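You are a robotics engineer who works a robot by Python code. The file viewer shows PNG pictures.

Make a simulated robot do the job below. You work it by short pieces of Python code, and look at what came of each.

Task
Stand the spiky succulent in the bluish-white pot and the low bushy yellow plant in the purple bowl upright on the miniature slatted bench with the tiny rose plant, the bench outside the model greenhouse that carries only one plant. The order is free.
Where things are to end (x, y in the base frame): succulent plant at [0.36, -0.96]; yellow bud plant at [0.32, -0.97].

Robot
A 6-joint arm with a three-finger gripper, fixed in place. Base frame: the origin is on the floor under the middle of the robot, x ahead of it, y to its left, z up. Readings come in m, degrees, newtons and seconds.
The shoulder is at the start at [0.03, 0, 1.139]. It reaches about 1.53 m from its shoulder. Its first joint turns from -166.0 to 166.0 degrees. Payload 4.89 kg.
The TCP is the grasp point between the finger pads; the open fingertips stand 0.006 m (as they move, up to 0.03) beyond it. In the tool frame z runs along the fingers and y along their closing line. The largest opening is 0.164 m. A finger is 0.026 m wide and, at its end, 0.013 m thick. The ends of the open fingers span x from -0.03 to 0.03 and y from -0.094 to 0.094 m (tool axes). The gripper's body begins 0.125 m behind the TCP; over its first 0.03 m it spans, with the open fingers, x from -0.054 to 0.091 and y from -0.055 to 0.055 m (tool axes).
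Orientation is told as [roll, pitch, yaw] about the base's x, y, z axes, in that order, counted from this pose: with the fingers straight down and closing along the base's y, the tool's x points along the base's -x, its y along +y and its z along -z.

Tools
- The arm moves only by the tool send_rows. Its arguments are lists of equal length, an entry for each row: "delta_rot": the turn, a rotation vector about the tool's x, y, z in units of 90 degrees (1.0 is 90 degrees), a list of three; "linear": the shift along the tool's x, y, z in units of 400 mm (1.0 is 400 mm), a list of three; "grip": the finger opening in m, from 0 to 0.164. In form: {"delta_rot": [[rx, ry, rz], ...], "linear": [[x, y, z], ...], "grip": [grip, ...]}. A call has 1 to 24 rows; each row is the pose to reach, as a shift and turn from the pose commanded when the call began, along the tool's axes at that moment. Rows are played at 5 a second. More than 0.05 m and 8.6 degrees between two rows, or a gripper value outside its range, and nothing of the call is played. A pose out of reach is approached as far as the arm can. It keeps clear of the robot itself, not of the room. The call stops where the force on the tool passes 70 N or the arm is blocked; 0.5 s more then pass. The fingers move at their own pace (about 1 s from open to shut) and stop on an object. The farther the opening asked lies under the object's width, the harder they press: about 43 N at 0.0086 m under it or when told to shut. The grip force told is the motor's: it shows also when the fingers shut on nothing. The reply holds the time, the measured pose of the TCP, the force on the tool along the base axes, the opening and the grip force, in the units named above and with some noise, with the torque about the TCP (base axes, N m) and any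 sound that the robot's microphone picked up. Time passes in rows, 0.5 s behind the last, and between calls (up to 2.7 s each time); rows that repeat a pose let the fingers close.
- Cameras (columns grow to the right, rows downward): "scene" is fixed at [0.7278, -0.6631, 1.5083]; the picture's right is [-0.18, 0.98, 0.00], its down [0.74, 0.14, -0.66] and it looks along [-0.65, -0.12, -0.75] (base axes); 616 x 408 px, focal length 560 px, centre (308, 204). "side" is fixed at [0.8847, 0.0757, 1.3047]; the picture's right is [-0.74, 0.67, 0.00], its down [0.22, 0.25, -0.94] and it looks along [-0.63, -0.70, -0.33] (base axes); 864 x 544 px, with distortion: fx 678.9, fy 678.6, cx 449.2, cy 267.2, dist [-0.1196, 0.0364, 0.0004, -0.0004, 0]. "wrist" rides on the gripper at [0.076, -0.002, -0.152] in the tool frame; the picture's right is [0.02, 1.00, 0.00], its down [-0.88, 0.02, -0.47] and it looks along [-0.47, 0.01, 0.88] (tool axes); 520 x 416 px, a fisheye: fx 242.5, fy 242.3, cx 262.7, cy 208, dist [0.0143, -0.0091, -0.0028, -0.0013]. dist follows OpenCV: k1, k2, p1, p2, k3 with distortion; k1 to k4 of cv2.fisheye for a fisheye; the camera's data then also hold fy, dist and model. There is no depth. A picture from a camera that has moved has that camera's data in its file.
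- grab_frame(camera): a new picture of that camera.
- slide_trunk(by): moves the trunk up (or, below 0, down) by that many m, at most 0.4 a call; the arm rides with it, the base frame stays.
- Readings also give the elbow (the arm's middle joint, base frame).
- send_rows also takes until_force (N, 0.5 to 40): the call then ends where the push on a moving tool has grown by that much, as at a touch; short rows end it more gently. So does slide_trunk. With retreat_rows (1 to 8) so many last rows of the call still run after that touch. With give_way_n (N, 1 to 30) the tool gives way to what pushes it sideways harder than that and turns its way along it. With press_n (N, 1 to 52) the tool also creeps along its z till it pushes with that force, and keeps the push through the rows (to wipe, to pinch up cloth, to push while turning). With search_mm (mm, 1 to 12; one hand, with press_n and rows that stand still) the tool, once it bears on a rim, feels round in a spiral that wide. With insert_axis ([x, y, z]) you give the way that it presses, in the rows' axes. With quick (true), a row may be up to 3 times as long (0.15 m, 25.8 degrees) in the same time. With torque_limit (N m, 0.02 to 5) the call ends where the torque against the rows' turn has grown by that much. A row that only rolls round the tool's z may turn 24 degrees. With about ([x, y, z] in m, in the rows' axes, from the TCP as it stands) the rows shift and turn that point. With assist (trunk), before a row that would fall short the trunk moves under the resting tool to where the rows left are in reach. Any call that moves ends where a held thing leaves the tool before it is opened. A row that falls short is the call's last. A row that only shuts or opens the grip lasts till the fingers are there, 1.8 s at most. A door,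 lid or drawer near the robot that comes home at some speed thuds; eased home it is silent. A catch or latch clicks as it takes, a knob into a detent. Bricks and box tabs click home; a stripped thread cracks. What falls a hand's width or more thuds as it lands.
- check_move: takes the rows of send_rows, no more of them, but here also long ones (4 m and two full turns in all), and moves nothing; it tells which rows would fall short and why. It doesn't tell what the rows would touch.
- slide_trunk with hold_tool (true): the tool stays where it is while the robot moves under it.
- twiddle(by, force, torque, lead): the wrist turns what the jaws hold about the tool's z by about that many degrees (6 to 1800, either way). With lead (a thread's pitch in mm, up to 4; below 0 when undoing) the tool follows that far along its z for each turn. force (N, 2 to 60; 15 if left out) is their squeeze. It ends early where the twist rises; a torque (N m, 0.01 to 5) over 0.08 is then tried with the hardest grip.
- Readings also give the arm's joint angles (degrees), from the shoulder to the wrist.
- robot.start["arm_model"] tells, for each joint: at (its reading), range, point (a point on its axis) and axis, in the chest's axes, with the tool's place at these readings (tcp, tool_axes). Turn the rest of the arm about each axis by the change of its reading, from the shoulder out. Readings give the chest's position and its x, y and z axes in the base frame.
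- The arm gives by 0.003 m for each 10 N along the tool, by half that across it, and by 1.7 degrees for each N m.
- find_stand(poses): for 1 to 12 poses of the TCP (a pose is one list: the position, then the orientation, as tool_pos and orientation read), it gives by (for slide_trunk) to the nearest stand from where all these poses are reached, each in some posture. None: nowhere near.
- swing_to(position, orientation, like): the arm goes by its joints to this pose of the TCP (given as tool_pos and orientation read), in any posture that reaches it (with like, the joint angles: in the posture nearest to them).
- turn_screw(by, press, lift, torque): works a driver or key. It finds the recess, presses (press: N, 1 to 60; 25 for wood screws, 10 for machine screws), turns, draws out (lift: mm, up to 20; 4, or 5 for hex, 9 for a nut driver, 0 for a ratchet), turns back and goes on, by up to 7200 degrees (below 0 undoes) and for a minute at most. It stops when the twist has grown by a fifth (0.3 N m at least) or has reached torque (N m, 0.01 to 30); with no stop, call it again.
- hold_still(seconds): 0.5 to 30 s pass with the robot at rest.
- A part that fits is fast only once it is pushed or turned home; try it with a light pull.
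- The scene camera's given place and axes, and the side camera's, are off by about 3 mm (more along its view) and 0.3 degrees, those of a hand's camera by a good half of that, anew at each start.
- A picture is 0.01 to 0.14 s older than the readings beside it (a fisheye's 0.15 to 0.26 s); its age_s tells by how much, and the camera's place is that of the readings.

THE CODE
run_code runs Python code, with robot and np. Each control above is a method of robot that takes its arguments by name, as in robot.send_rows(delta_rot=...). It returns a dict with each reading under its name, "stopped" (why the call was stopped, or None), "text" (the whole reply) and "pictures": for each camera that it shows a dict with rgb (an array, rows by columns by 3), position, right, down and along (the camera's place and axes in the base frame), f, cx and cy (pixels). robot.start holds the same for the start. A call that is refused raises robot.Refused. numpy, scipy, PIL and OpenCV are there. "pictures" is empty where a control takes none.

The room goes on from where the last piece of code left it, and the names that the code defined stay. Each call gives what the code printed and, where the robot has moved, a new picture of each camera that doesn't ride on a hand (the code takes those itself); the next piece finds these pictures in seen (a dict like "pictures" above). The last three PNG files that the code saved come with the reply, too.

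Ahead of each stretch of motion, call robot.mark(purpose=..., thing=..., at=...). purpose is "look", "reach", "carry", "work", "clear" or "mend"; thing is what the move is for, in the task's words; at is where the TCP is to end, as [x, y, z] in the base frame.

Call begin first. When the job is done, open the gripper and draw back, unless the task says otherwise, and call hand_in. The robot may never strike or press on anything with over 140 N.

Request:
begin()

```text
The code runs in /workdir/runs/start0.
time: 0.0
tool_pos: [-0.0358, -0.5036, 1.0096]
orientation: [0.0, 0.0, 0.0]
wrist_force: [0.5, -0.1, -0.8]
torque: [0.02, 0.02, -0.03]
width: 0.1635
finger_force: 0.0
joint angles: [97.4, 5.9, 0.0, 140.6, 0.0, 90.0, -97.4]
elbow: [0.0238, -0.06, 1.7273]
trunk travel left (down, up): [-0.186, 0.204]
chest position: [0.0016, -0.0004, 1.1403]
chest axes: [[1.0, -0.0004, 0.0], [0.0004, 1.0, 0.0], [0.0, 0.0, 1.0]]
at 0 s; pictures: scene, side
```

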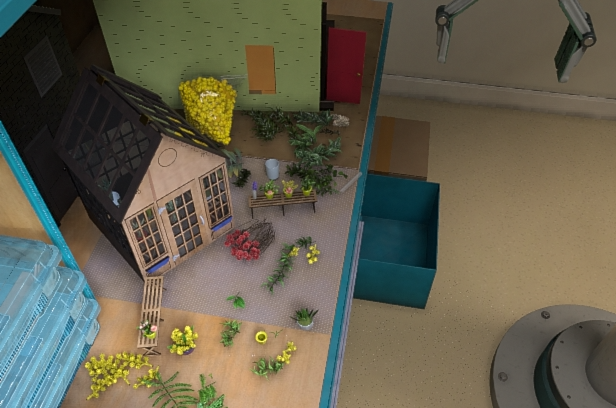

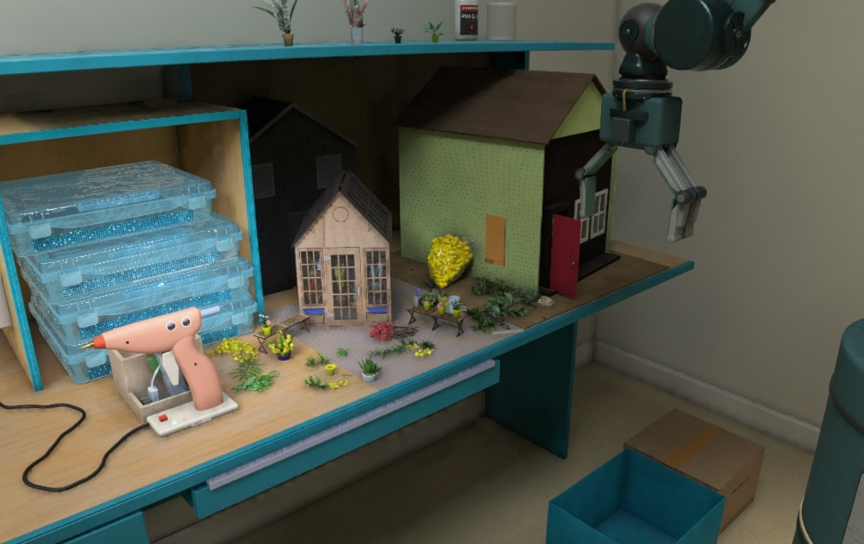

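```python
import cv2
from PIL import Image
s=robot.start
print({k:v for k,v in s.items() if k not in('pictures',)})
for k,p in s['pictures'].items():
    print(k,{a:b for a,b in p.items() if a!='rgb'})
def crop(p,x0,y0,x1,y1,sc,name):
    im=Image.fromarray(p['rgb'][y0:y1,x0:x1]).resize(((x1-x0)*sc,(y1-y0)*sc),Image.BICUBIC); im.save(name)
crop(s['pictures']['scene'],110,250,340,400,5,'a.png')
crop(s['pictures']['side'],220,280,420,410,6,'b.png')
w=robot.grab_frame(camera='wrist')
print(w.keys())
print({a:b for a,b in w['pictures']['wrist'].items() if a!='rgb'})
Image.fromarray(w['pictures']['wrist']['rgb']).resize((1040,832),Image.BICUBIC).save('c.png')
```

```text
{'stopped': None, 'text': 'time: 0.0\ntool_pos: [-0.0358, -0.5036, 1.0096]\norientation: [0.0, 0.0, 0.0]\nwrist_force: [0.5, -0.1, -0.8]\ntorque: [0.02, 0.02, -0.03]\nwidth: 0.1635\nfinger_force: 0.0\njoint angles: [97.4, 5.9, 0.0, 140.6, 0.0, 90.0, -97.4]\nelbow: [0.0238, -0.06, 1.7273]\ntrunk travel left (down, up): [-0.186, 0.204]\nchest position: [0.0016, -0.0004, 1.1403]\nchest axes: [[1.0, -0.0004, 0.0], [0.0004, 1.0, 0.0], [0.0, 0.0, 1.0]]', 'time': 0.0, 'tool_pos': [-0.0358, -0.5036, 1.0096], 'orientation': [0.0, 0.0, 0.0], 'wrist_force': [0.5, -0.1, -0.8], 'torque': [0.02, 0.02, -0.03], 'width': 0.1635, 'finger_force': 0.0, 'joint angles': [97.4, 5.9, 0.0, 140.6, 0.0, 90.0, -97.4], 'elbow': [0.0238, -0.06, 1.7273], 'trunk travel left (down, up)': [-0.186, 0.204], 'chest position': [0.0016, -0.0004, 1.1403], 'chest axes': [[1.0, -0.0004, 0.0], [0.0004, 1.0, 0.0], [0.0, 0.0, 1.0]], 'arm_model': {'at': [97.38, 5.86, 0.0, 140.58, 0.0, 90.0, -97.35], 'range': [[-164.0, 164.0], [-52.0, 84.0], [0.0, 0.0], [28.0, 167.0], [-164.0, 164.0], [-115.0, 115.0], [-172.0, 172.0]], 'point': [[0.03, 0.0, -0.178], [0.03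, 0.0, 0.0], [0.0277, -0.018, 0.1769], [0.0222, -0.06, 0.5897], [-0.0224, -0.4046, 0.167], [-0.0352, -0.5038, 0.167], [-0.0352, -0.5038, 0.102]], 'axis': [[0.0, 0.0, -1.0], [0.0, 0.0, 0.0], [0.0, 0.0, 0.0], [0.0, 0.0, 0.0], [-0.1284, -0.9917, 0.0], [0.9917, -0.1284, -0.0001], [-0.0001, 0.0, -1.0]], 'slides': [False, False, False, False, False, False, False], 'tcp': [-0.0353, -0.5038, -0.13], 'tool_axes': [[-1.0, 0.0005, 0.0001], [0.0005, 1.0, 0.0], [-0.0001, 0.0, -1.0]]}}
scene {'position': array([ 0.7278, -0.6631,  1.5083]), 'right': array([-0.1812,  0.9834,  0.    ]), 'down': array([ 0.7421,  0.1368, -0.6562]), 'along': array([-0.6453, -0.1189, -0.7546]), 'f': 560.5, 'cx': 308.0, 'cy': 204.0, 'age_s': 0.114}
wrist {'position': array([-0.1123, -0.5058,  1.1612]), 'right': array([-2.080e-02,  9.998e-01, -4.000e-04]), 'down': array([0.8808, 0.0185, 0.473 ]), 'along': array([ 0.4729,  0.0095, -0.881 ]), 'f': 242.5, 'cx': 262.7, 'cy': 208.0, 'fy': 242.3, 'dist': array([ 0.0143, -0.0091, -0.0028, -0.0013]), 'model': 'fisheye', 'age_s': 0.217}
side {'position': array([0.8847, 0.0757, 1.3047]), 'right': array([-0.7443,  0.6678,  0.    ]), 'down': array([ 0.2229,  0.2484, -0.9427]), 'along': array([-0.6295, -0.7017, -0.3338]), 'f': 678.9, 'cx': 449.2, 'cy': 267.2, 'fy': 678.6, 'dist': array([-0.1196,  0.0364,  0.0004, -0.0004,  0.    ]), 'model': 'radial', 'age_s': 0.132}
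dict_keys(['stopped', 'text', 'taken', 'pictures'])
{'position': array([-0.1123, -0.5058,  1.1612]), 'right': array([-2.080e-02,  9.998e-01, -4.000e-04]), 'down': array([0.8808, 0.0185, 0.473 ]), 'along': array([ 0.4729,  0.0095, -0.881 ]), 'f': 242.5, 'cx': 262.7, 'cy': 208.0, 'fy': 242.3, 'dist': array([ 0.0143, -0.0091, -0.0028, -0.0013]), 'model': 'fisheye', 'age_s': 0.217}
at 0 s; pictures: a.png, b.png, c.png
```

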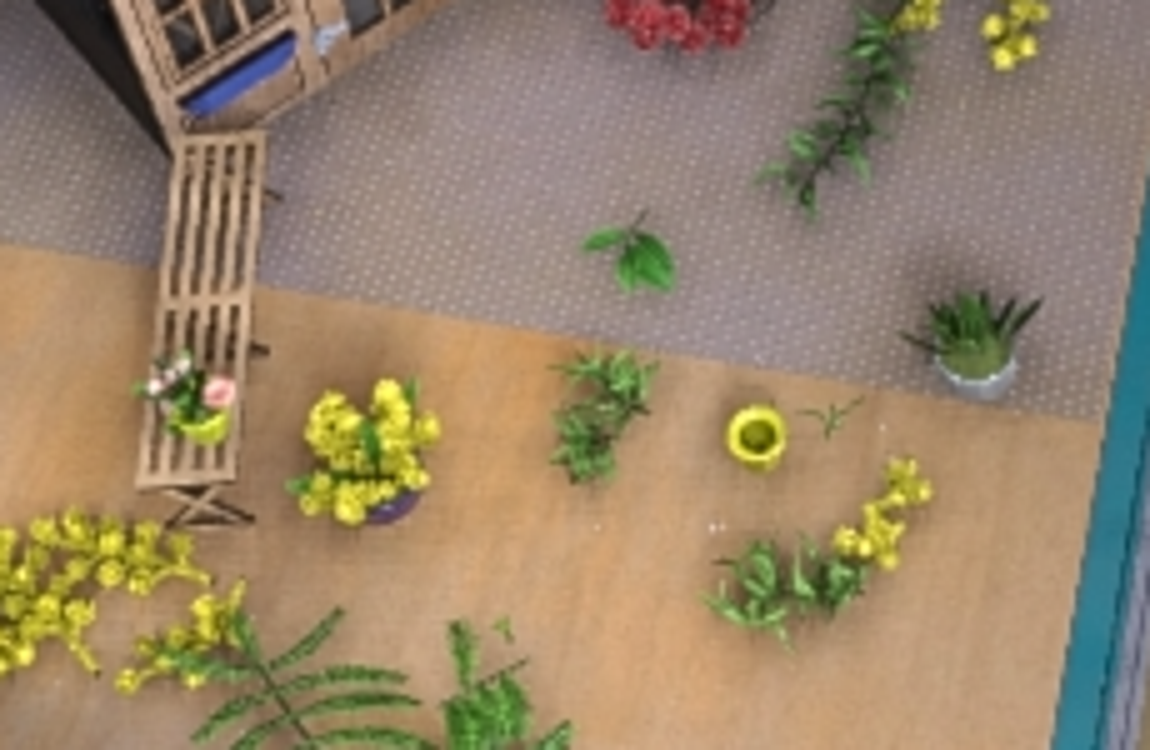

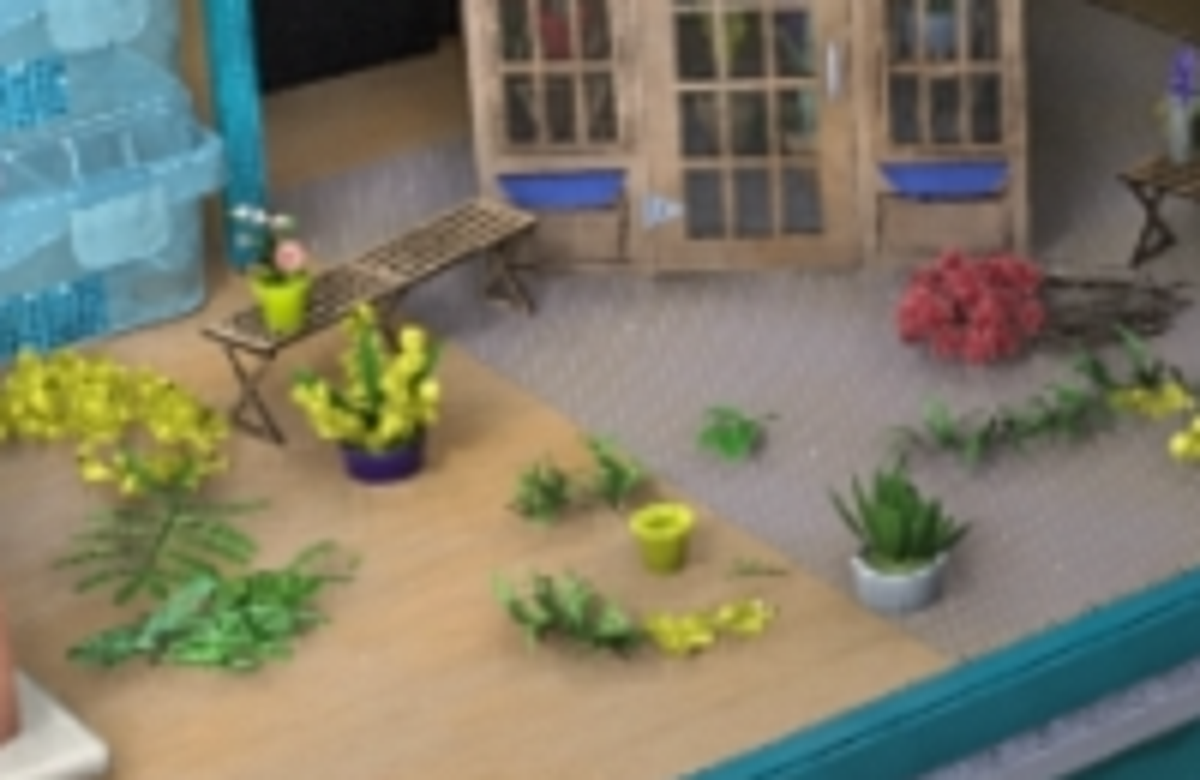

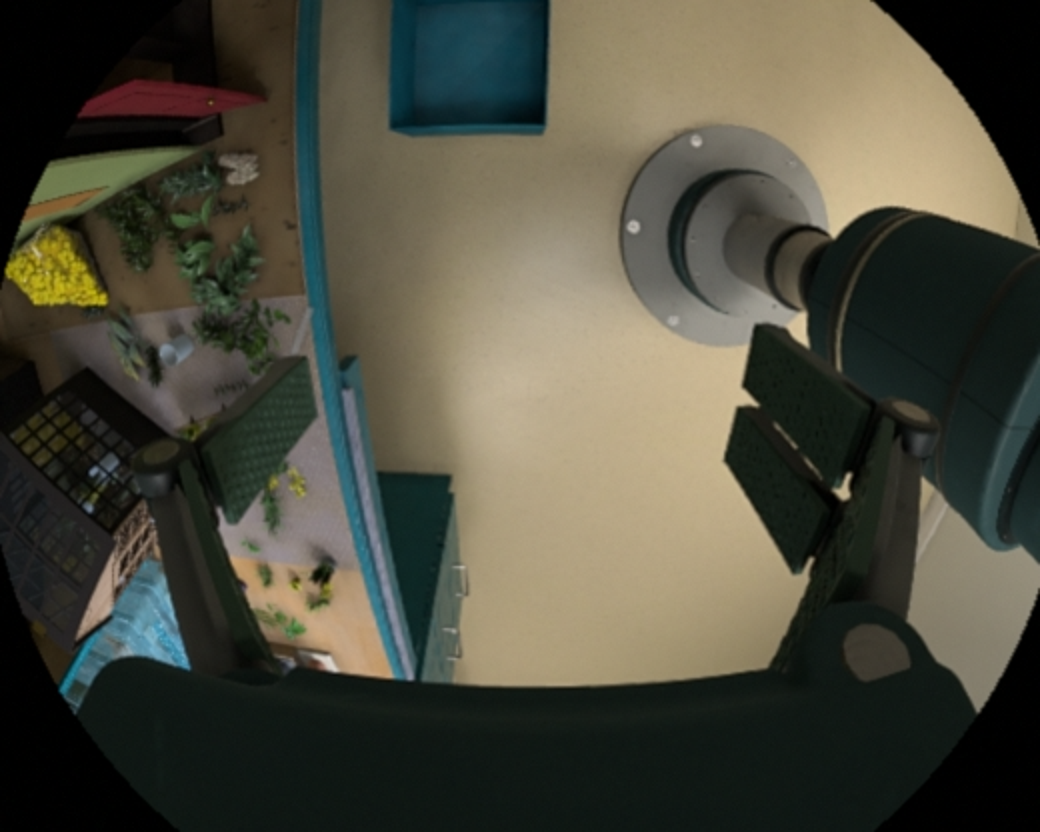

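```python
def avg(cam,n=8):
    ims=[];p=None
    for i in range(n):
        p=robot.grab_frame(camera=cam)['pictures'][cam]; ims.append(p['rgb'].astype(float))
    p=dict(p); p['rgb']=np.clip(np.mean(ims,0),0,255).round().astype(np.uint8); return p
def Rm(p): 
    R=np.array([p['right'],p['down'],p['along']],float)
    u,_,vt=np.linalg.svd(R); return u@vt
def Km(p): return np.array([[p['f'],0,p['cx']],[0,p.get('fy',p['f']),p['cy']],[0,0,1.]])
def ray(p,uv):
    pt=np.array([[uv]],float)
    m=p.get('model')
    if m=='fisheye': q=cv2.fisheye.undistortPoints(pt,Km(p),np.array(p['dist'],float))[0,0]
    elif m=='radial': q=cv2.undistortPoints(pt,Km(p),np.array(p['dist'],float))[0,0]
    else: q=cv2.undistortPoints(pt,Km(p),None)[0,0]
    d=Rm(p).T@np.array([q[0],q[1],1]); return np.array(p['position'],float),d/np.linalg.norm(d)
def proj(p,X):
    X=np.atleast_2d(np.array(X,float)); c=(X-p['position'])@Rm(p).T
    m=p.get('model'); z=np.zeros(3)
    if m=='fisheye': return cv2.fisheye.projectPoints(c[None],z,z,Km(p),np.array(p['dist'],float))[0].reshape(-1,2)
    return cv2.projectPoints(c,z,z,Km(p),np.array(p['dist'],float) if m=='radial' else None)[0].reshape(-1,2)
def tri(obs):
    A=np.zeros((3,3));b=np.zeros(3)
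    for p,uv in obs:
        o,d=ray(p,uv);M=np.eye(3)-np.outer(d,d);A+=M;b+=M@o
    X=np.linalg.solve(A,b)
    return X,[ (proj(p,X)[0]-uv).round(1) for p,uv in obs]
def onz(p,uv,z):
    o,d=ray(p,uv); return o+d*(z-o[2])/d[2]
from PIL import ImageDraw
def crop(p,x0,y0,x1,y1,sc,name,grid=10,pts=None,gam=1.0):
    a=p['rgb'][y0:y1,x0:x1]
    if gam!=1: a=(255*(a/255.)**gam).astype(np.uint8)
    im=Image.fromarray(a).resize(((x1-x0)*sc,(y1-y0)*sc),Image.LANCZOS)
    d=ImageDraw.Draw(im)
    if grid:
        for x in range((x0//grid+1)*grid,x1,grid):
            X=(x-x0+.5)*sc; d.line([X,0,X,8],fill='white'); d.text((X+2,8),str(x),fill='white')
            for y in range((y0//grid+1)*grid,y1,grid):
                Y=(y-y0+.5)*sc; d.point([X,Y],fill='cyan'); d.point([X+1,Y],fill='cyan');d.point([X,Y+1],fill='cyan')
        for y in range((y0//grid+1)*grid,y1,grid):
            Y=(y-y0+.5)*sc; d.line([0,Y,8,Y],fill='white'); d.text((10,Y-5),str(y),fill='white')
    if pts is not None:
        for u,v in pts:
            X=(u-x0+.5)*sc;Y=(v-y0+.5)*sc; d.ellipse([X-2,Y-2,X+2,Y+2],fill='red')
    im.save(name)
SC=avg('scene');SD=avg('side');W0=avg('wrist',4)
print(robot.grab_frame(camera='side')['text'])
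crop(SC,125,265,215,370,10,'a.png')
crop(SD,245,300,325,370,14,'b.png')
crop(SD,340,345,400,395,16,'c.png')
```

```text
taken
at 0 s; pictures: a.png, b.png, c.png
```

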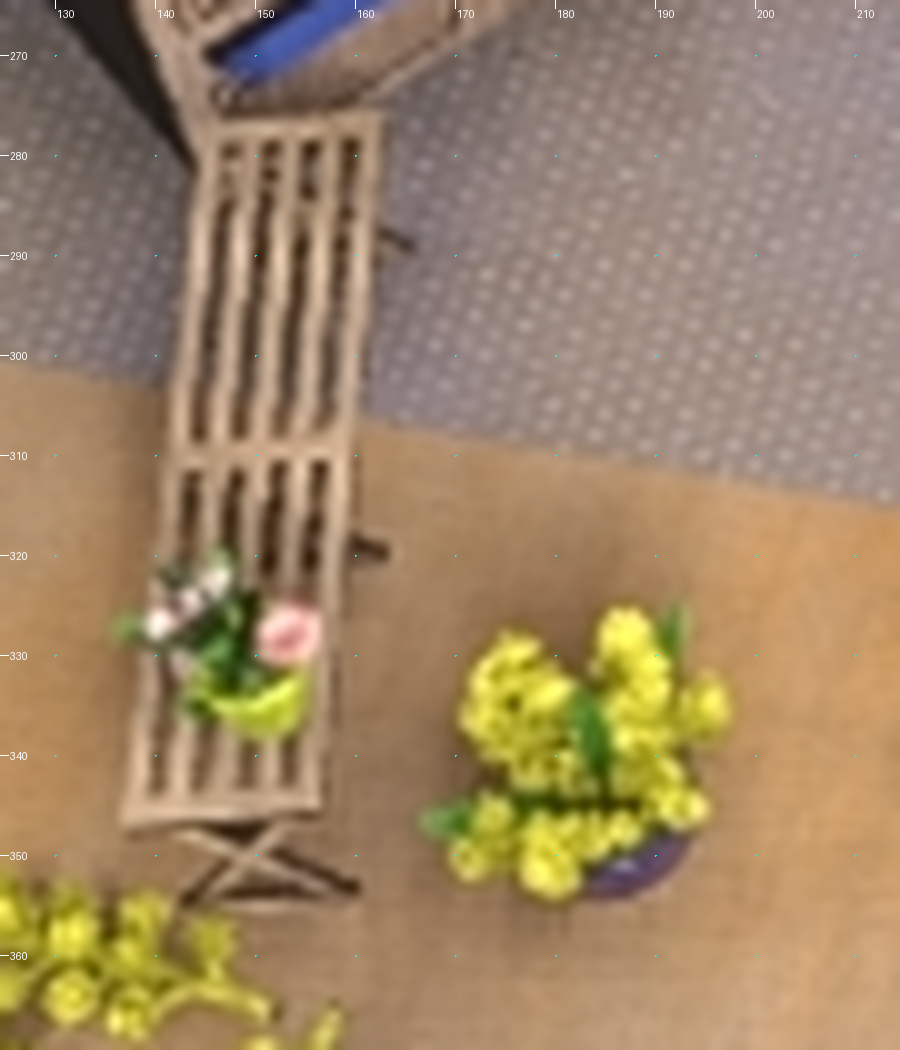

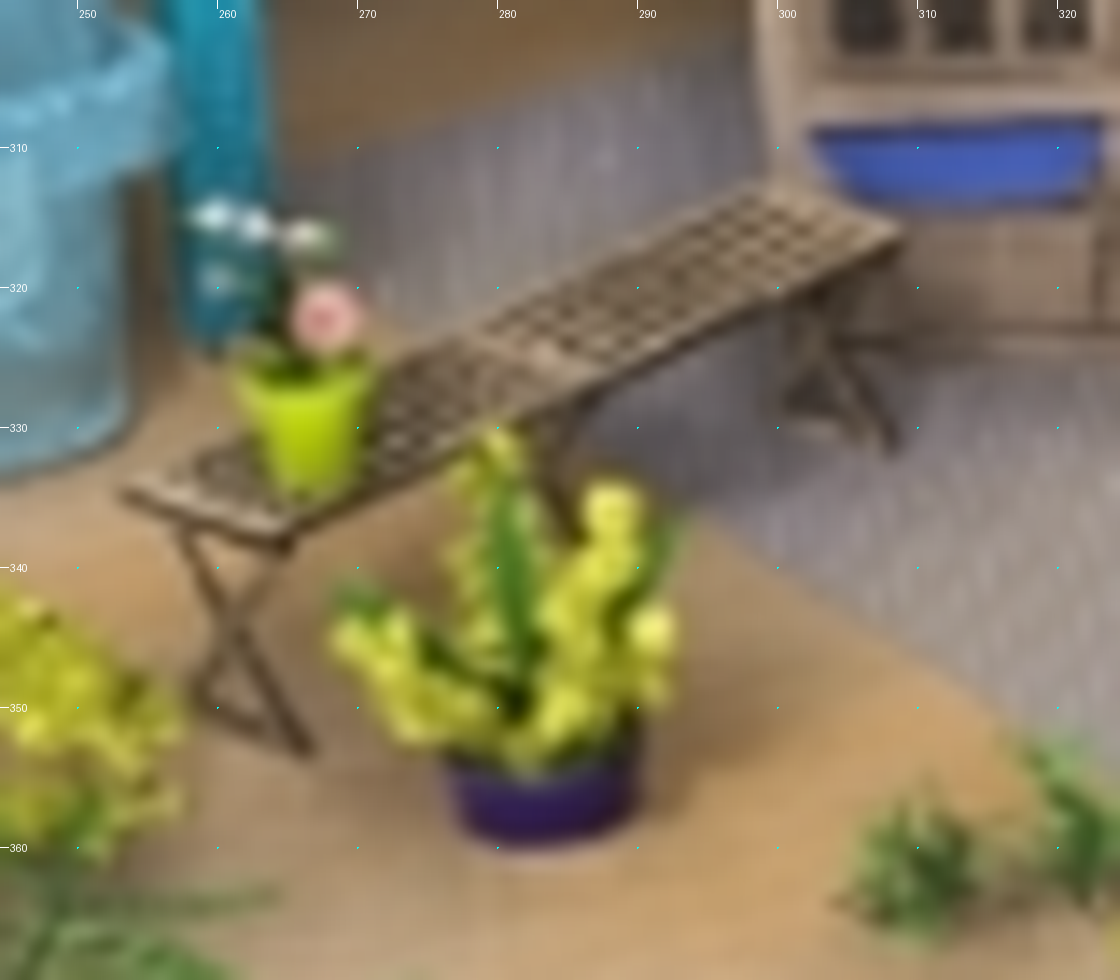

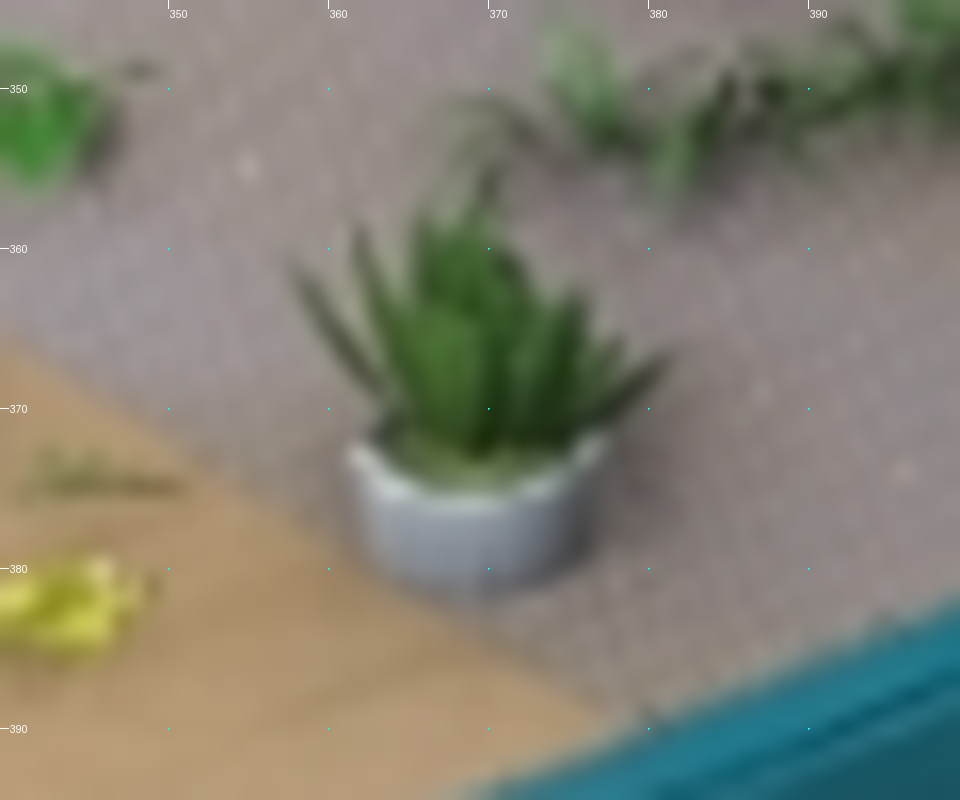

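```python
np.set_printoptions(precision=4,suppress=True)
P={'b_near_back':((136.6,346.9),(253.2,334.5)),'b_near_front':((156.5,345.2),(264.7,337.7)),
'b_far_front':((162.8,275.7),(309.2,315.8)),'b_far_back':((145,276.5),(298.8,312.6)),
'foot_near_front':((160.3,353.3),(266.8,353.3)),'foot_far_front':((166,289.2),(308.6,331.6)),
'rose':((153.4,327.7),(267.7,322.1)),
'ypot':((261.1,336.3),(330.1,366.2)),
'gh_apex':((161,135),(339,192)),'gh_apex_back':((93,67),(346,171)),'gh_eaveL':((121,222),(294,243)),'gh_eaveR':((231,155),(391,241)),
}
for k,(a,b) in P.items(): print(k,*tri([(SC,a),(SD,b)]))
crop(SC,245,295,330,355,12,'a.png')
crop(SD,150,40,450,400,3,'b.png',grid=20,gam=0.7)
crop(SC,0,40,300,408,3,'c.png',grid=20,gam=0.7)
```

```text
b_near_back [ 0.4196 -0.9607  0.7957] [array([-0.5,  0.9]), array([ 0.7, -0.3])]
b_near_front [ 0.4114 -0.9344  0.796 ] [array([-0.2,  0.4]), array([ 0.3, -0.1])]
b_far_front [ 0.3019 -0.9656  0.7964] [array([-0.4,  0.8]), array([ 0.6, -0.4])]
b_far_back [ 0.3087 -0.9915  0.7967] [array([-0.6,  1. ]), array([ 0.8, -0.5])]
foot_near_front [ 0.4088 -0.9369  0.7641] [array([-0.4,  0.8]), array([ 0.6, -0.3])]
foot_far_front [ 0.3059 -0.9654  0.7651] [array([-0.4,  0.8]), array([ 0.6, -0.3])]
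rose [ 0.4    -0.9381  0.8217] [array([-0.6,  1. ]), array([ 0.8, -0.4])]
ypot [ 0.3635 -0.7991  0.7776] [array([-0.4,  0.8]), array([ 0.6, -0.4])]
gh_apex [ 0.2355 -0.9446  1.0264] [array([-0.2,  0.3]), array([ 0.2, -0.2])]
gh_apex_back [ 0.1219 -1.0892  1.0294] [array([-0.8,  1.8]), array([ 1. , -0.9])]
gh_eaveL [ 0.3108 -0.9906  0.9341] [array([ 0.6, -1. ]), array([-0.7,  0.4])]
gh_eaveR [ 0.1673 -0.8819  0.9352] [array([-0.6,  1.3]), array([ 0.8, -0.7])]
at 0 s; pictures: a.png, b.png, c.png
```

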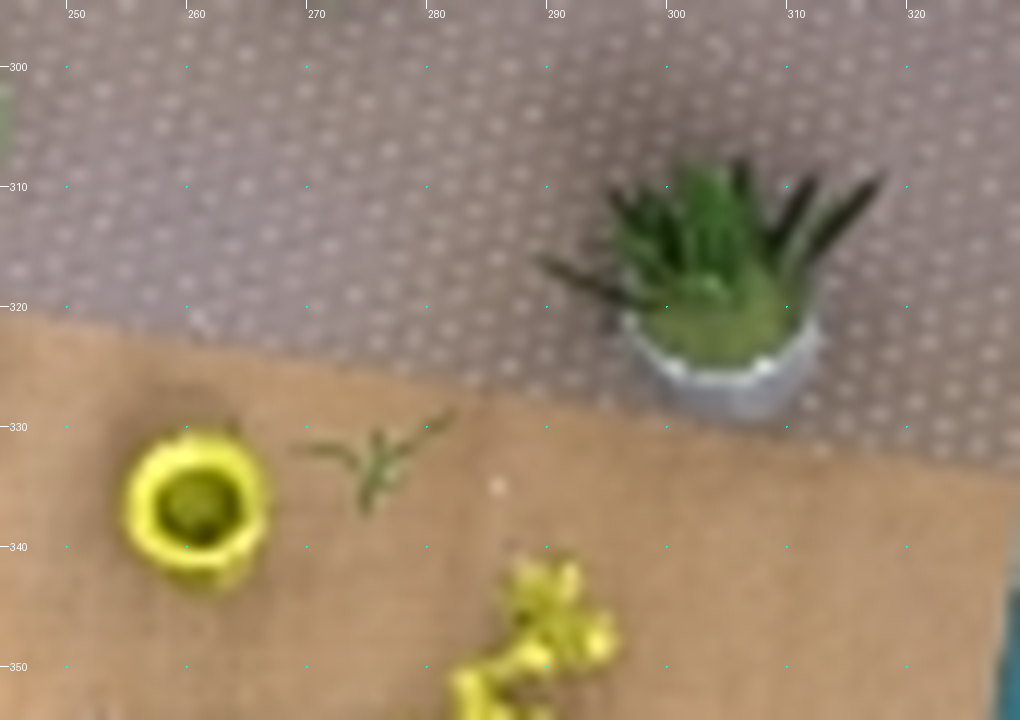

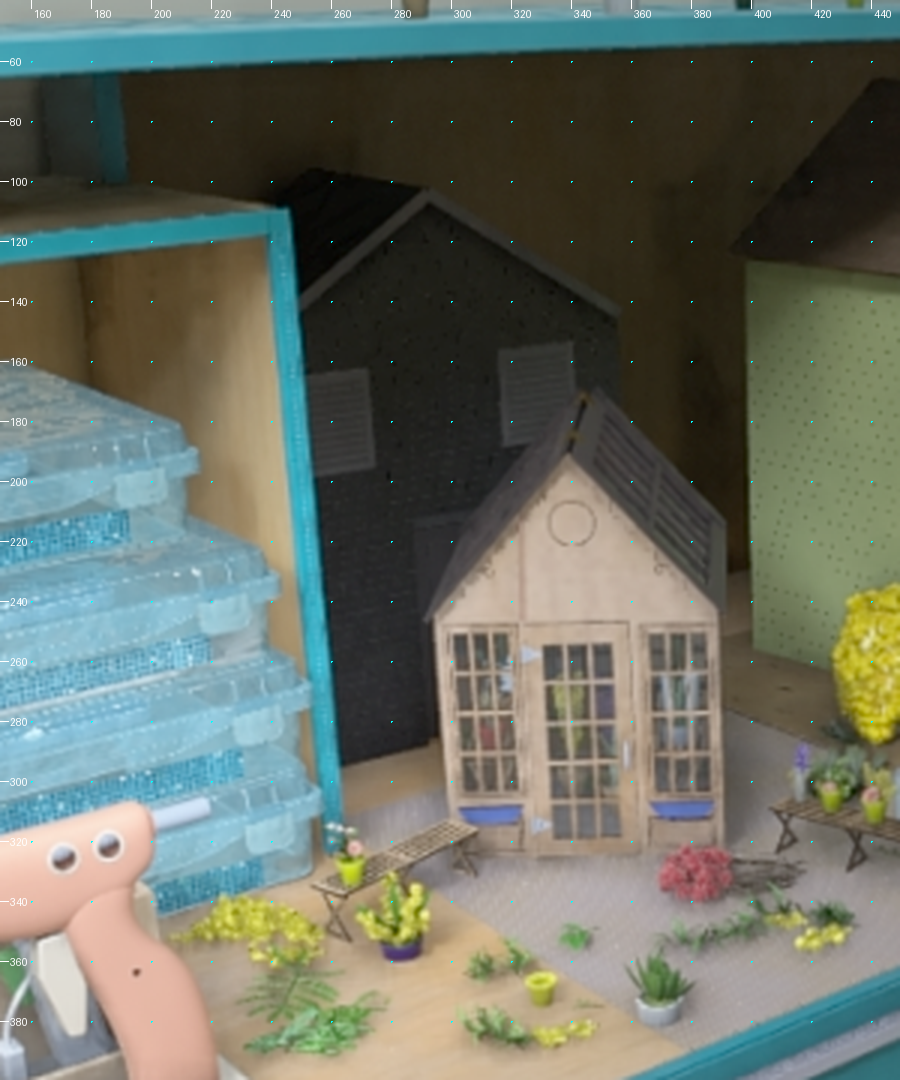

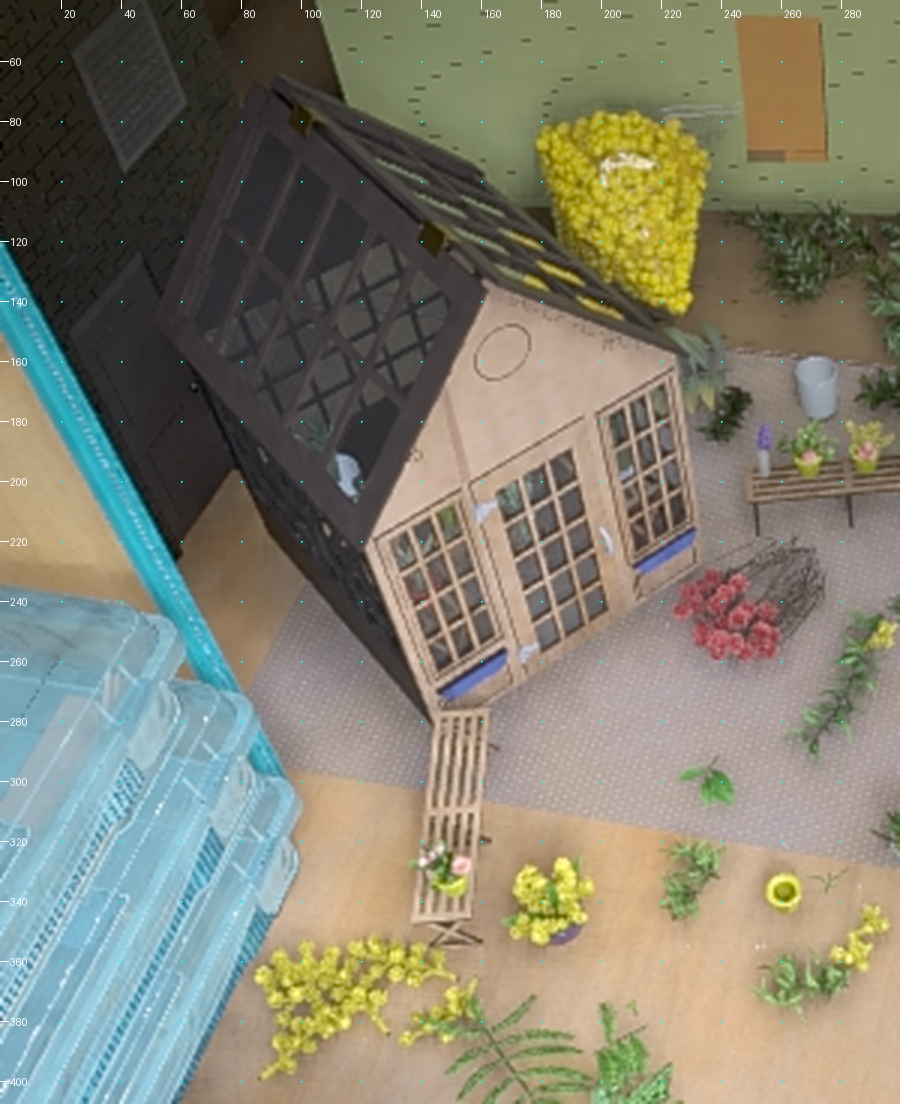

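```python
crop(SD,560,0,780,260,4,'a.png',grid=20,gam=0.55)
crop(SC,420,0,616,100,6,'b.png',grid=10,gam=0.6)
crop(SD,0,0,700,300,2,'c.png',grid=20,gam=0.7)
P={'post_bot':((94,298),(263,323)),
'box1':((99,325),(256,304)),'box2':((99,307),(253,268)),'box3':((83,275),(242,231)),'box4':((59,250),(214,190)),
'gh_baseR':((233,230),(391,322)),'wboxL_l':((145,270),(302.5,309)),'wboxL_r':((168,256),(323,308)),
'wall_topL':((123,221),(296,245)),'wall_topR':((225,158),(389,243)),'circle':((167,157),(340.3,214)),'hinge1':((161,210),(326,257.5)),'hinge2':((175.5,257),(330,314.5))}
for k,(a,b) in P.items(): print(k,*tri([(SC,a),(SD,b)]))
print(onz(SC,(144.5,282),0.765),onz(SD,(263,324),0.765),onz(SD,(258,325),0.765))
def ony(p,uv,y):
    o,d=ray(p,uv); return o+d*(y-o[1])/d[1]
for y in(-1.04,-1.06): print(ony(SD,(246,109),y),ony(SC,(0,118),y))
for y in(-1.0,-1.1,-1.2,-1.3): print('shelf',ony(SD,(613,43),y),ony(SD,(0,57),y))
```

```text
post_bot [ 0.3426 -1.0716  0.7599] [array([-1.9,  3.1]), array([ 2.5, -1.3])]
box1 [ 0.3999 -1.007   0.829 ] [array([ 4.8, -7.2]), array([-5.7,  2.4])]
box2 [ 0.4133 -0.9764  0.9095] [array([ 5.6, -8.5]), array([-6.4,  2.8])]
box3 [ 0.4205 -0.9752  0.9807] [array([ 2.7, -4.2]), array([-3. ,  1.4])]
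box4 [ 0.4568 -0.9621  1.0646] [array([-2.8,  4.5]), array([ 2.8, -1.4])]
gh_baseR [ 0.1696 -0.8935  0.766 ] [array([ 0.8, -1.6]), array([-1.3,  0.9])]
wboxL_l [ 0.2993 -0.9941  0.8005] [array([-0.4,  0.7]), array([ 0.6, -0.3])]
wboxL_r [ 0.2697 -0.9677  0.8027] [array([-0.4,  0.8]), array([ 0.6, -0.4])]
wall_topL [ 0.306  -0.9914  0.9294] [array([ 0.3, -0.6]), array([-0.4,  0.2])]
wall_topR [ 0.1661 -0.8915  0.928 ] [array([-0.2,  0.4]), array([ 0.3, -0.2])]
circle [ 0.2341 -0.9455  0.9853] [array([-0.3,  0.6]), array([ 0.4, -0.3])]
hinge1 [ 0.2604 -0.9613  0.9034] [array([-0.3,  0.5]), array([ 0.4, -0.3])]
hinge2 [ 0.2593 -0.9618  0.7879] [array([-0.3,  0.5]), array([ 0.4, -0.3])]
[ 0.298  -1.0029  0.765 ] [ 0.3565 -1.0544  0.765 ] [ 0.3661 -1.0565  0.765 ]
[ 0.3571 -1.04    1.1772] [ 0.3624 -1.04    1.146 ]
[ 0.3477 -1.06    1.1749] [ 0.343  -1.06    1.1268]
shelf [-0.6537 -1.      1.2773] [ 0.7301 -1.      1.2846]
shelf [-0.7967 -1.1     1.2747] [ 0.7158 -1.1     1.2828]
shelf [-0.9397 -1.2     1.2722] [ 0.7014 -1.2     1.2809]
shelf [-1.0827 -1.3     1.2696] [ 0.687 -1.3    1.279]
at 0 s; pictures: a.png, b.png, c.png
```

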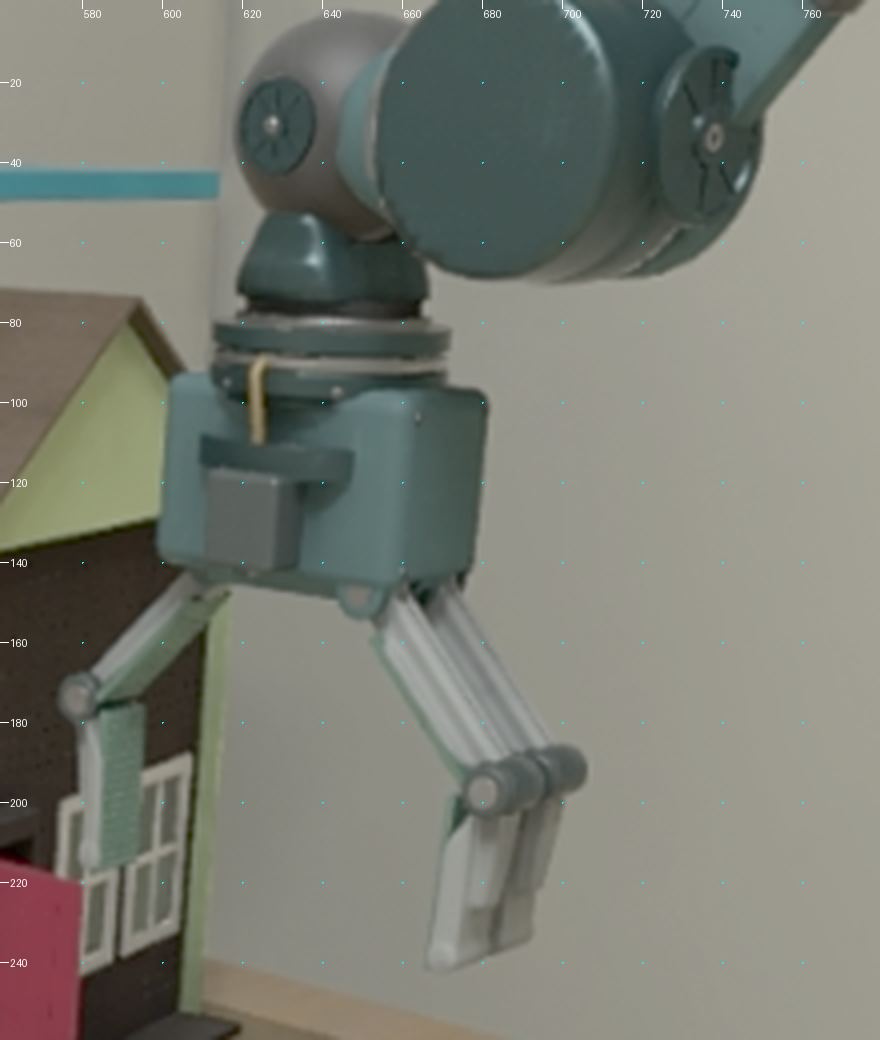

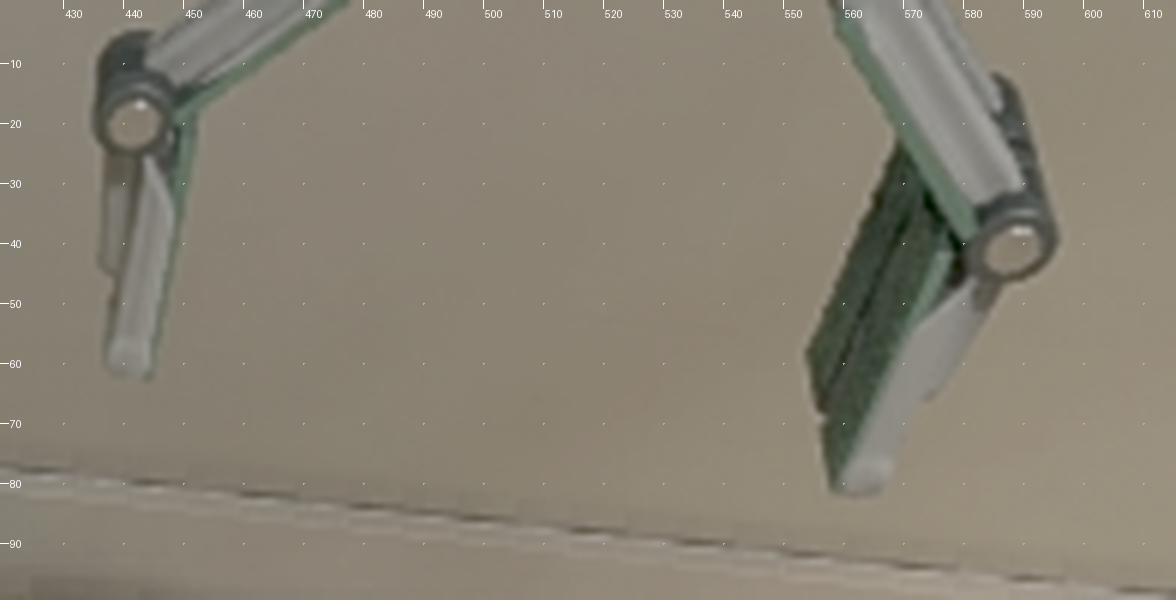

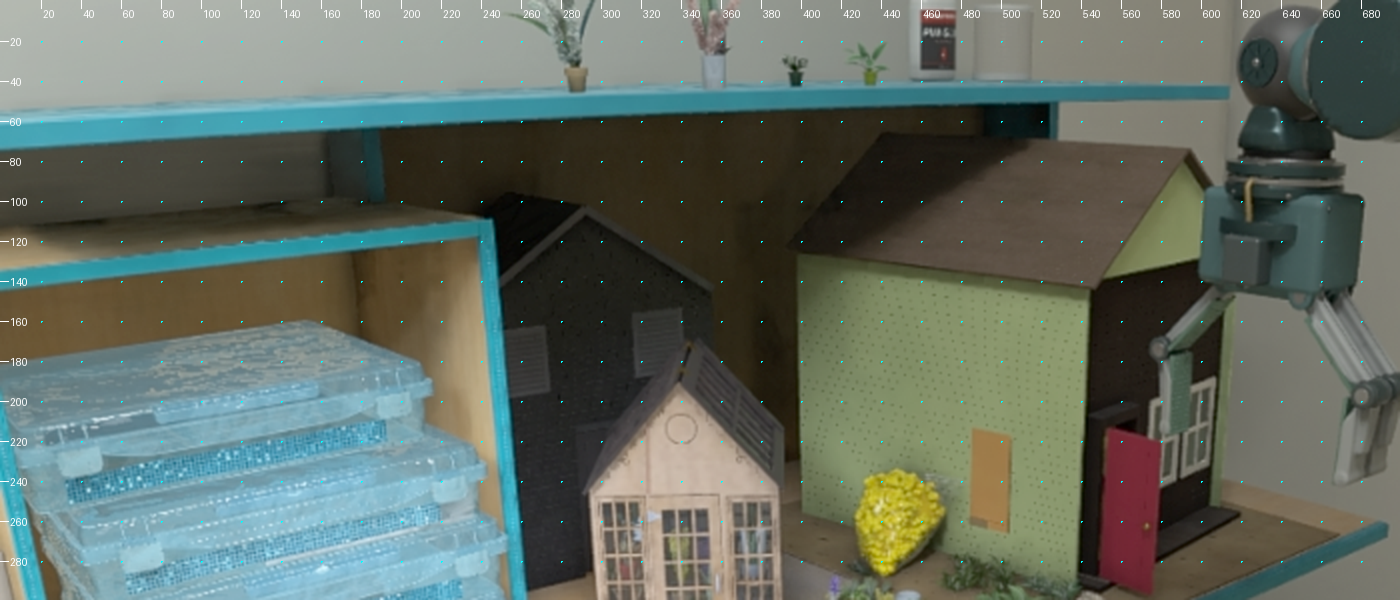

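```python
P={'box1':((99,307),(256,304)),'box2':((83,275),(253,268)),'box3':((59,250),(242,231)),'latch1':((99,325),(247,311)),
'knuckleT':((442,20),(578.7,173.3)),'knuckleF':((588,41.5),(680.5,197.5)),'tipT':((441,62.5),(581.8,217)),'tipF':((562.5,82),(670,242))}
for k,(a,b) in P.items(): print(k,*tri([(SC,a),(SD,b)]))
def onx(p,uv,x):
    o,d=ray(p,uv); return o+d*(x-o[0])/d[0]
T0=np.array(s['tool_pos'])
print('pivotF',onx(SD,(648.5,148.5),T0[0]+0.046)-T0,onx(SD,(648.5,148.5),T0[0]+0.054)-T0,'knF',onx(SD,(680.5,197.5),T0[0]+0.031)-T0,onx(SD,(670,242),T0[0]+0.03)-T0, 'link',onx(SD,(656,150),T0[0]+0.028)-T0)
print('shelf',onz(SC,(0,37),1.265),onz(SC,(37,0),1.265),onz(SC,(0,37),1.28),onz(SC,(37,0),1.28))
print('desk corner',onz(SD,(694,262),0.764),onz(SC,(322,400),0.764),onz(SC,(333,400),0.764))
crop(SC,0,0,100,100,6,'c.png')
def circ(c,r,z,n=24): 
    t=np.linspace(0,2*np.pi,n,endpoint=False); return np.c_[c[0]+r*np.cos(t),c[1]+r*np.sin(t),np.full(n,z)]
print('succ rim',tri([(SC,(304.3,319.2)),(SD,(369.2,372.2))]))
print('succ bottom',tri([(SC,(304.6,323.3)),(SD,(369.4,378.6))]))
print('succ top',tri([(SC,(304,309)),(SD,(369,357))]))
print('yel bottom',tri([(SC,(185.7,347.8)),(SD,(283.6,357.5))]))
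Y={'tipA':((186.8,327.5),(288.2,336)),'tipB':((195,335),(291,344.3)),'leafR':((192.3,325),(293.3,336.3)),'leafL':((167,346.5),(268.7,341.5)),'budL':((171,350.5),(269.5,345)),'budC':((179.5,351),(272.8,345.5)),'tall':((175.5,331),(280,332)),'leafC':((182.7,334),(280.2,334)),'budF':((192.5,345),(285,350.5))}
for k,(a,b) in Y.items(): print(k,*tri([(SC,a),(SD,b)]))
for k,(a,b) in {'l1':((289.5,316),(357.5,360.7)),'l2':((318,309),(381.3,366.5))}.items(): print(k,*tri([(SC,a),(SD,b)]))
print('glue',onz(SD,(238,408),0.764),onz(SD,(160,437),0.764),onz(SD,(143,424),0.764))
```

```text
box1 [ 0.3815 -1.0235  0.8232] [array([ 0.3, -0.5]), array([-0.4,  0.2])]
box2 [ 0.3766 -1.028   0.8925] [array([-0.2,  0.4]), array([ 0.3, -0.1])]
box3 [ 0.3904 -1.0286  0.9658] [array([-0.3,  0.5]), array([ 0.3, -0.2])]
latch1 [ 0.4054 -1.0138  0.8188] [array([ 0.5, -0.7]), array([-0.6,  0.3])]
knuckleT [-0.0165 -0.6062  1.0777] [array([-0.,  0.]), array([ 0., -0.])]
knuckleF [-0.0018 -0.4078  1.0754] [array([ 0. , -0.1]), array([-0.,  0.])]
tipT [-0.0188 -0.5952  1.005 ] [array([-0.3,  0.6]), array([ 0.4, -0.5])]
tipF [-0.0037 -0.4181  1.0048] [array([-0.1,  0.1]), array([ 0.1, -0.1])]
pivotF [0.046  0.0424 0.1317] [0.054  0.0474 0.1332] knF [0.031  0.0942 0.0651] [ 0.03    0.0843 -0.0056] link [0.028  0.0444 0.1278]
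shelf [ 0.3941 -0.9677  1.265 ] [ 0.3373 -0.967   1.265 ] [ 0.4147 -0.949   1.28  ] [ 0.3614 -0.9482  1.28  ]
desk corner [-0.6129 -0.6846  0.764 ] [ 0.4326 -0.6983  0.764 ] [ 0.4299 -0.6837  0.764 ]
succ rim (array([ 0.3238, -0.7436,  0.7748]), [array([-0.4,  0.8]), array([ 0.7, -0.4])])
succ bottom (array([ 0.3242, -0.7432,  0.7633]), [array([-0.4,  0.8]), array([ 0.7, -0.5])])
succ top (array([ 0.3226, -0.7441,  0.8019]), [array([-0.4,  0.7]), array([ 0.6, -0.4])])
yel bottom (array([ 0.3936, -0.9042,  0.7632]), [array([-0.4,  0.7]), array([ 0.5, -0.3])])
tipA [ 0.3825 -0.8997  0.8032] [array([-0.6,  1.1]), array([ 0.9, -0.5])]
tipB [ 0.3853 -0.8883  0.7919] [array([-0.3,  0.6]), array([ 0.5, -0.2])]
leafR [ 0.3766 -0.8935  0.8027] [array([-0.4,  0.7]), array([ 0.6, -0.3])]
leafL [ 0.4105 -0.9204  0.7938] [array([-0.5,  0.9]), array([ 0.7, -0.3])]
budL [ 0.413  -0.9142  0.7899] [array([-0.3,  0.6]), array([ 0.5, -0.2])]
budC [ 0.4133 -0.9011  0.7939] [array([-0.3,  0.6]), array([ 0.5, -0.2])]
tall [ 0.3926 -0.9111  0.8094] [array([-0.3,  0.5]), array([ 0.4, -0.2])]
leafC [ 0.3974 -0.8992  0.8118] [array([-0.7,  1.2]), array([ 0.9, -0.5])]
budF [ 0.3969 -0.8896  0.7834] [array([-0.4,  0.7]), array([ 0.6, -0.3])]
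l1 [ 0.3317 -0.7639  0.7908] [array([-0.5,  1. ]), array([ 0.8, -0.5])]
l2 [ 0.3116 -0.7257  0.7884] [array([-0.5,  1. ]), array([ 0.8, -0.6])]
glue [ 0.5321 -0.798   0.764 ] [ 0.6538 -0.7972  0.764 ] [ 0.6612 -0.8475  0.764 ]
at 0 s; pictures: c.png
```

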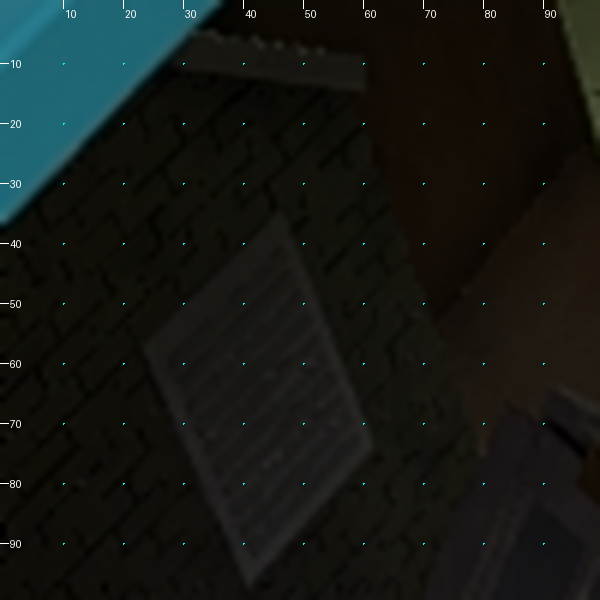

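```python
crop(SC,100,190,180,295,9,'a.png',gam=0.6)
crop(SD,280,180,360,335,7,'b.png',gam=0.6)
for uv,z in(((99,307),.823),((60,405),.80),((83,275),.8925),((20,408),.8925),((59,250),.966),((0,360),.966)): print(onz(SC,uv,z))
Rz={'w1':((140.3,326.7),(259.8,314.8)),'w2':((143.5,324.7),(262.6,315.6)),'w3':((146,322.3),(266.3,316.2)),'leaf':((136.3,327.3),(260,320)),'rim':((149.7,332),(266.2,326)),'base':((151,335),(266.5,333.5))}
for k,(a,b) in Rz.items(): print(k,*tri([(SC,a),(SD,b)]))
```

```text
[ 0.3822 -1.0237  0.823 ]
[ 0.5139 -1.0244  0.8   ]
[ 0.376  -1.028   0.8925]
[ 0.5529 -1.0192  0.8925]
[ 0.3898 -1.0284  0.966 ]
[ 0.5315 -1.0226  0.966 ]
w1 [ 0.4073 -0.9512  0.8334] [array([-0.6,  1. ]), array([ 0.8, -0.4])]
w2 [ 0.4031 -0.9489  0.8315] [array([-0.7,  1.2]), array([ 0.9, -0.4])]
w3 [ 0.3971 -0.9481  0.8287] [array([-0.5,  0.8]), array([ 0.6, -0.3])]
leaf [ 0.4023 -0.9627  0.8183] [array([-0.7,  1.2]), array([ 0.9, -0.5])]
rim [ 0.4015 -0.9445  0.812 ] [array([-0.2,  0.4]), array([ 0.3, -0.2])]
base [ 0.3997 -0.9475  0.7965] [array([-0.7,  1.2]), array([ 1. , -0.5])]
at 0 s; pictures: a.png, b.png
```

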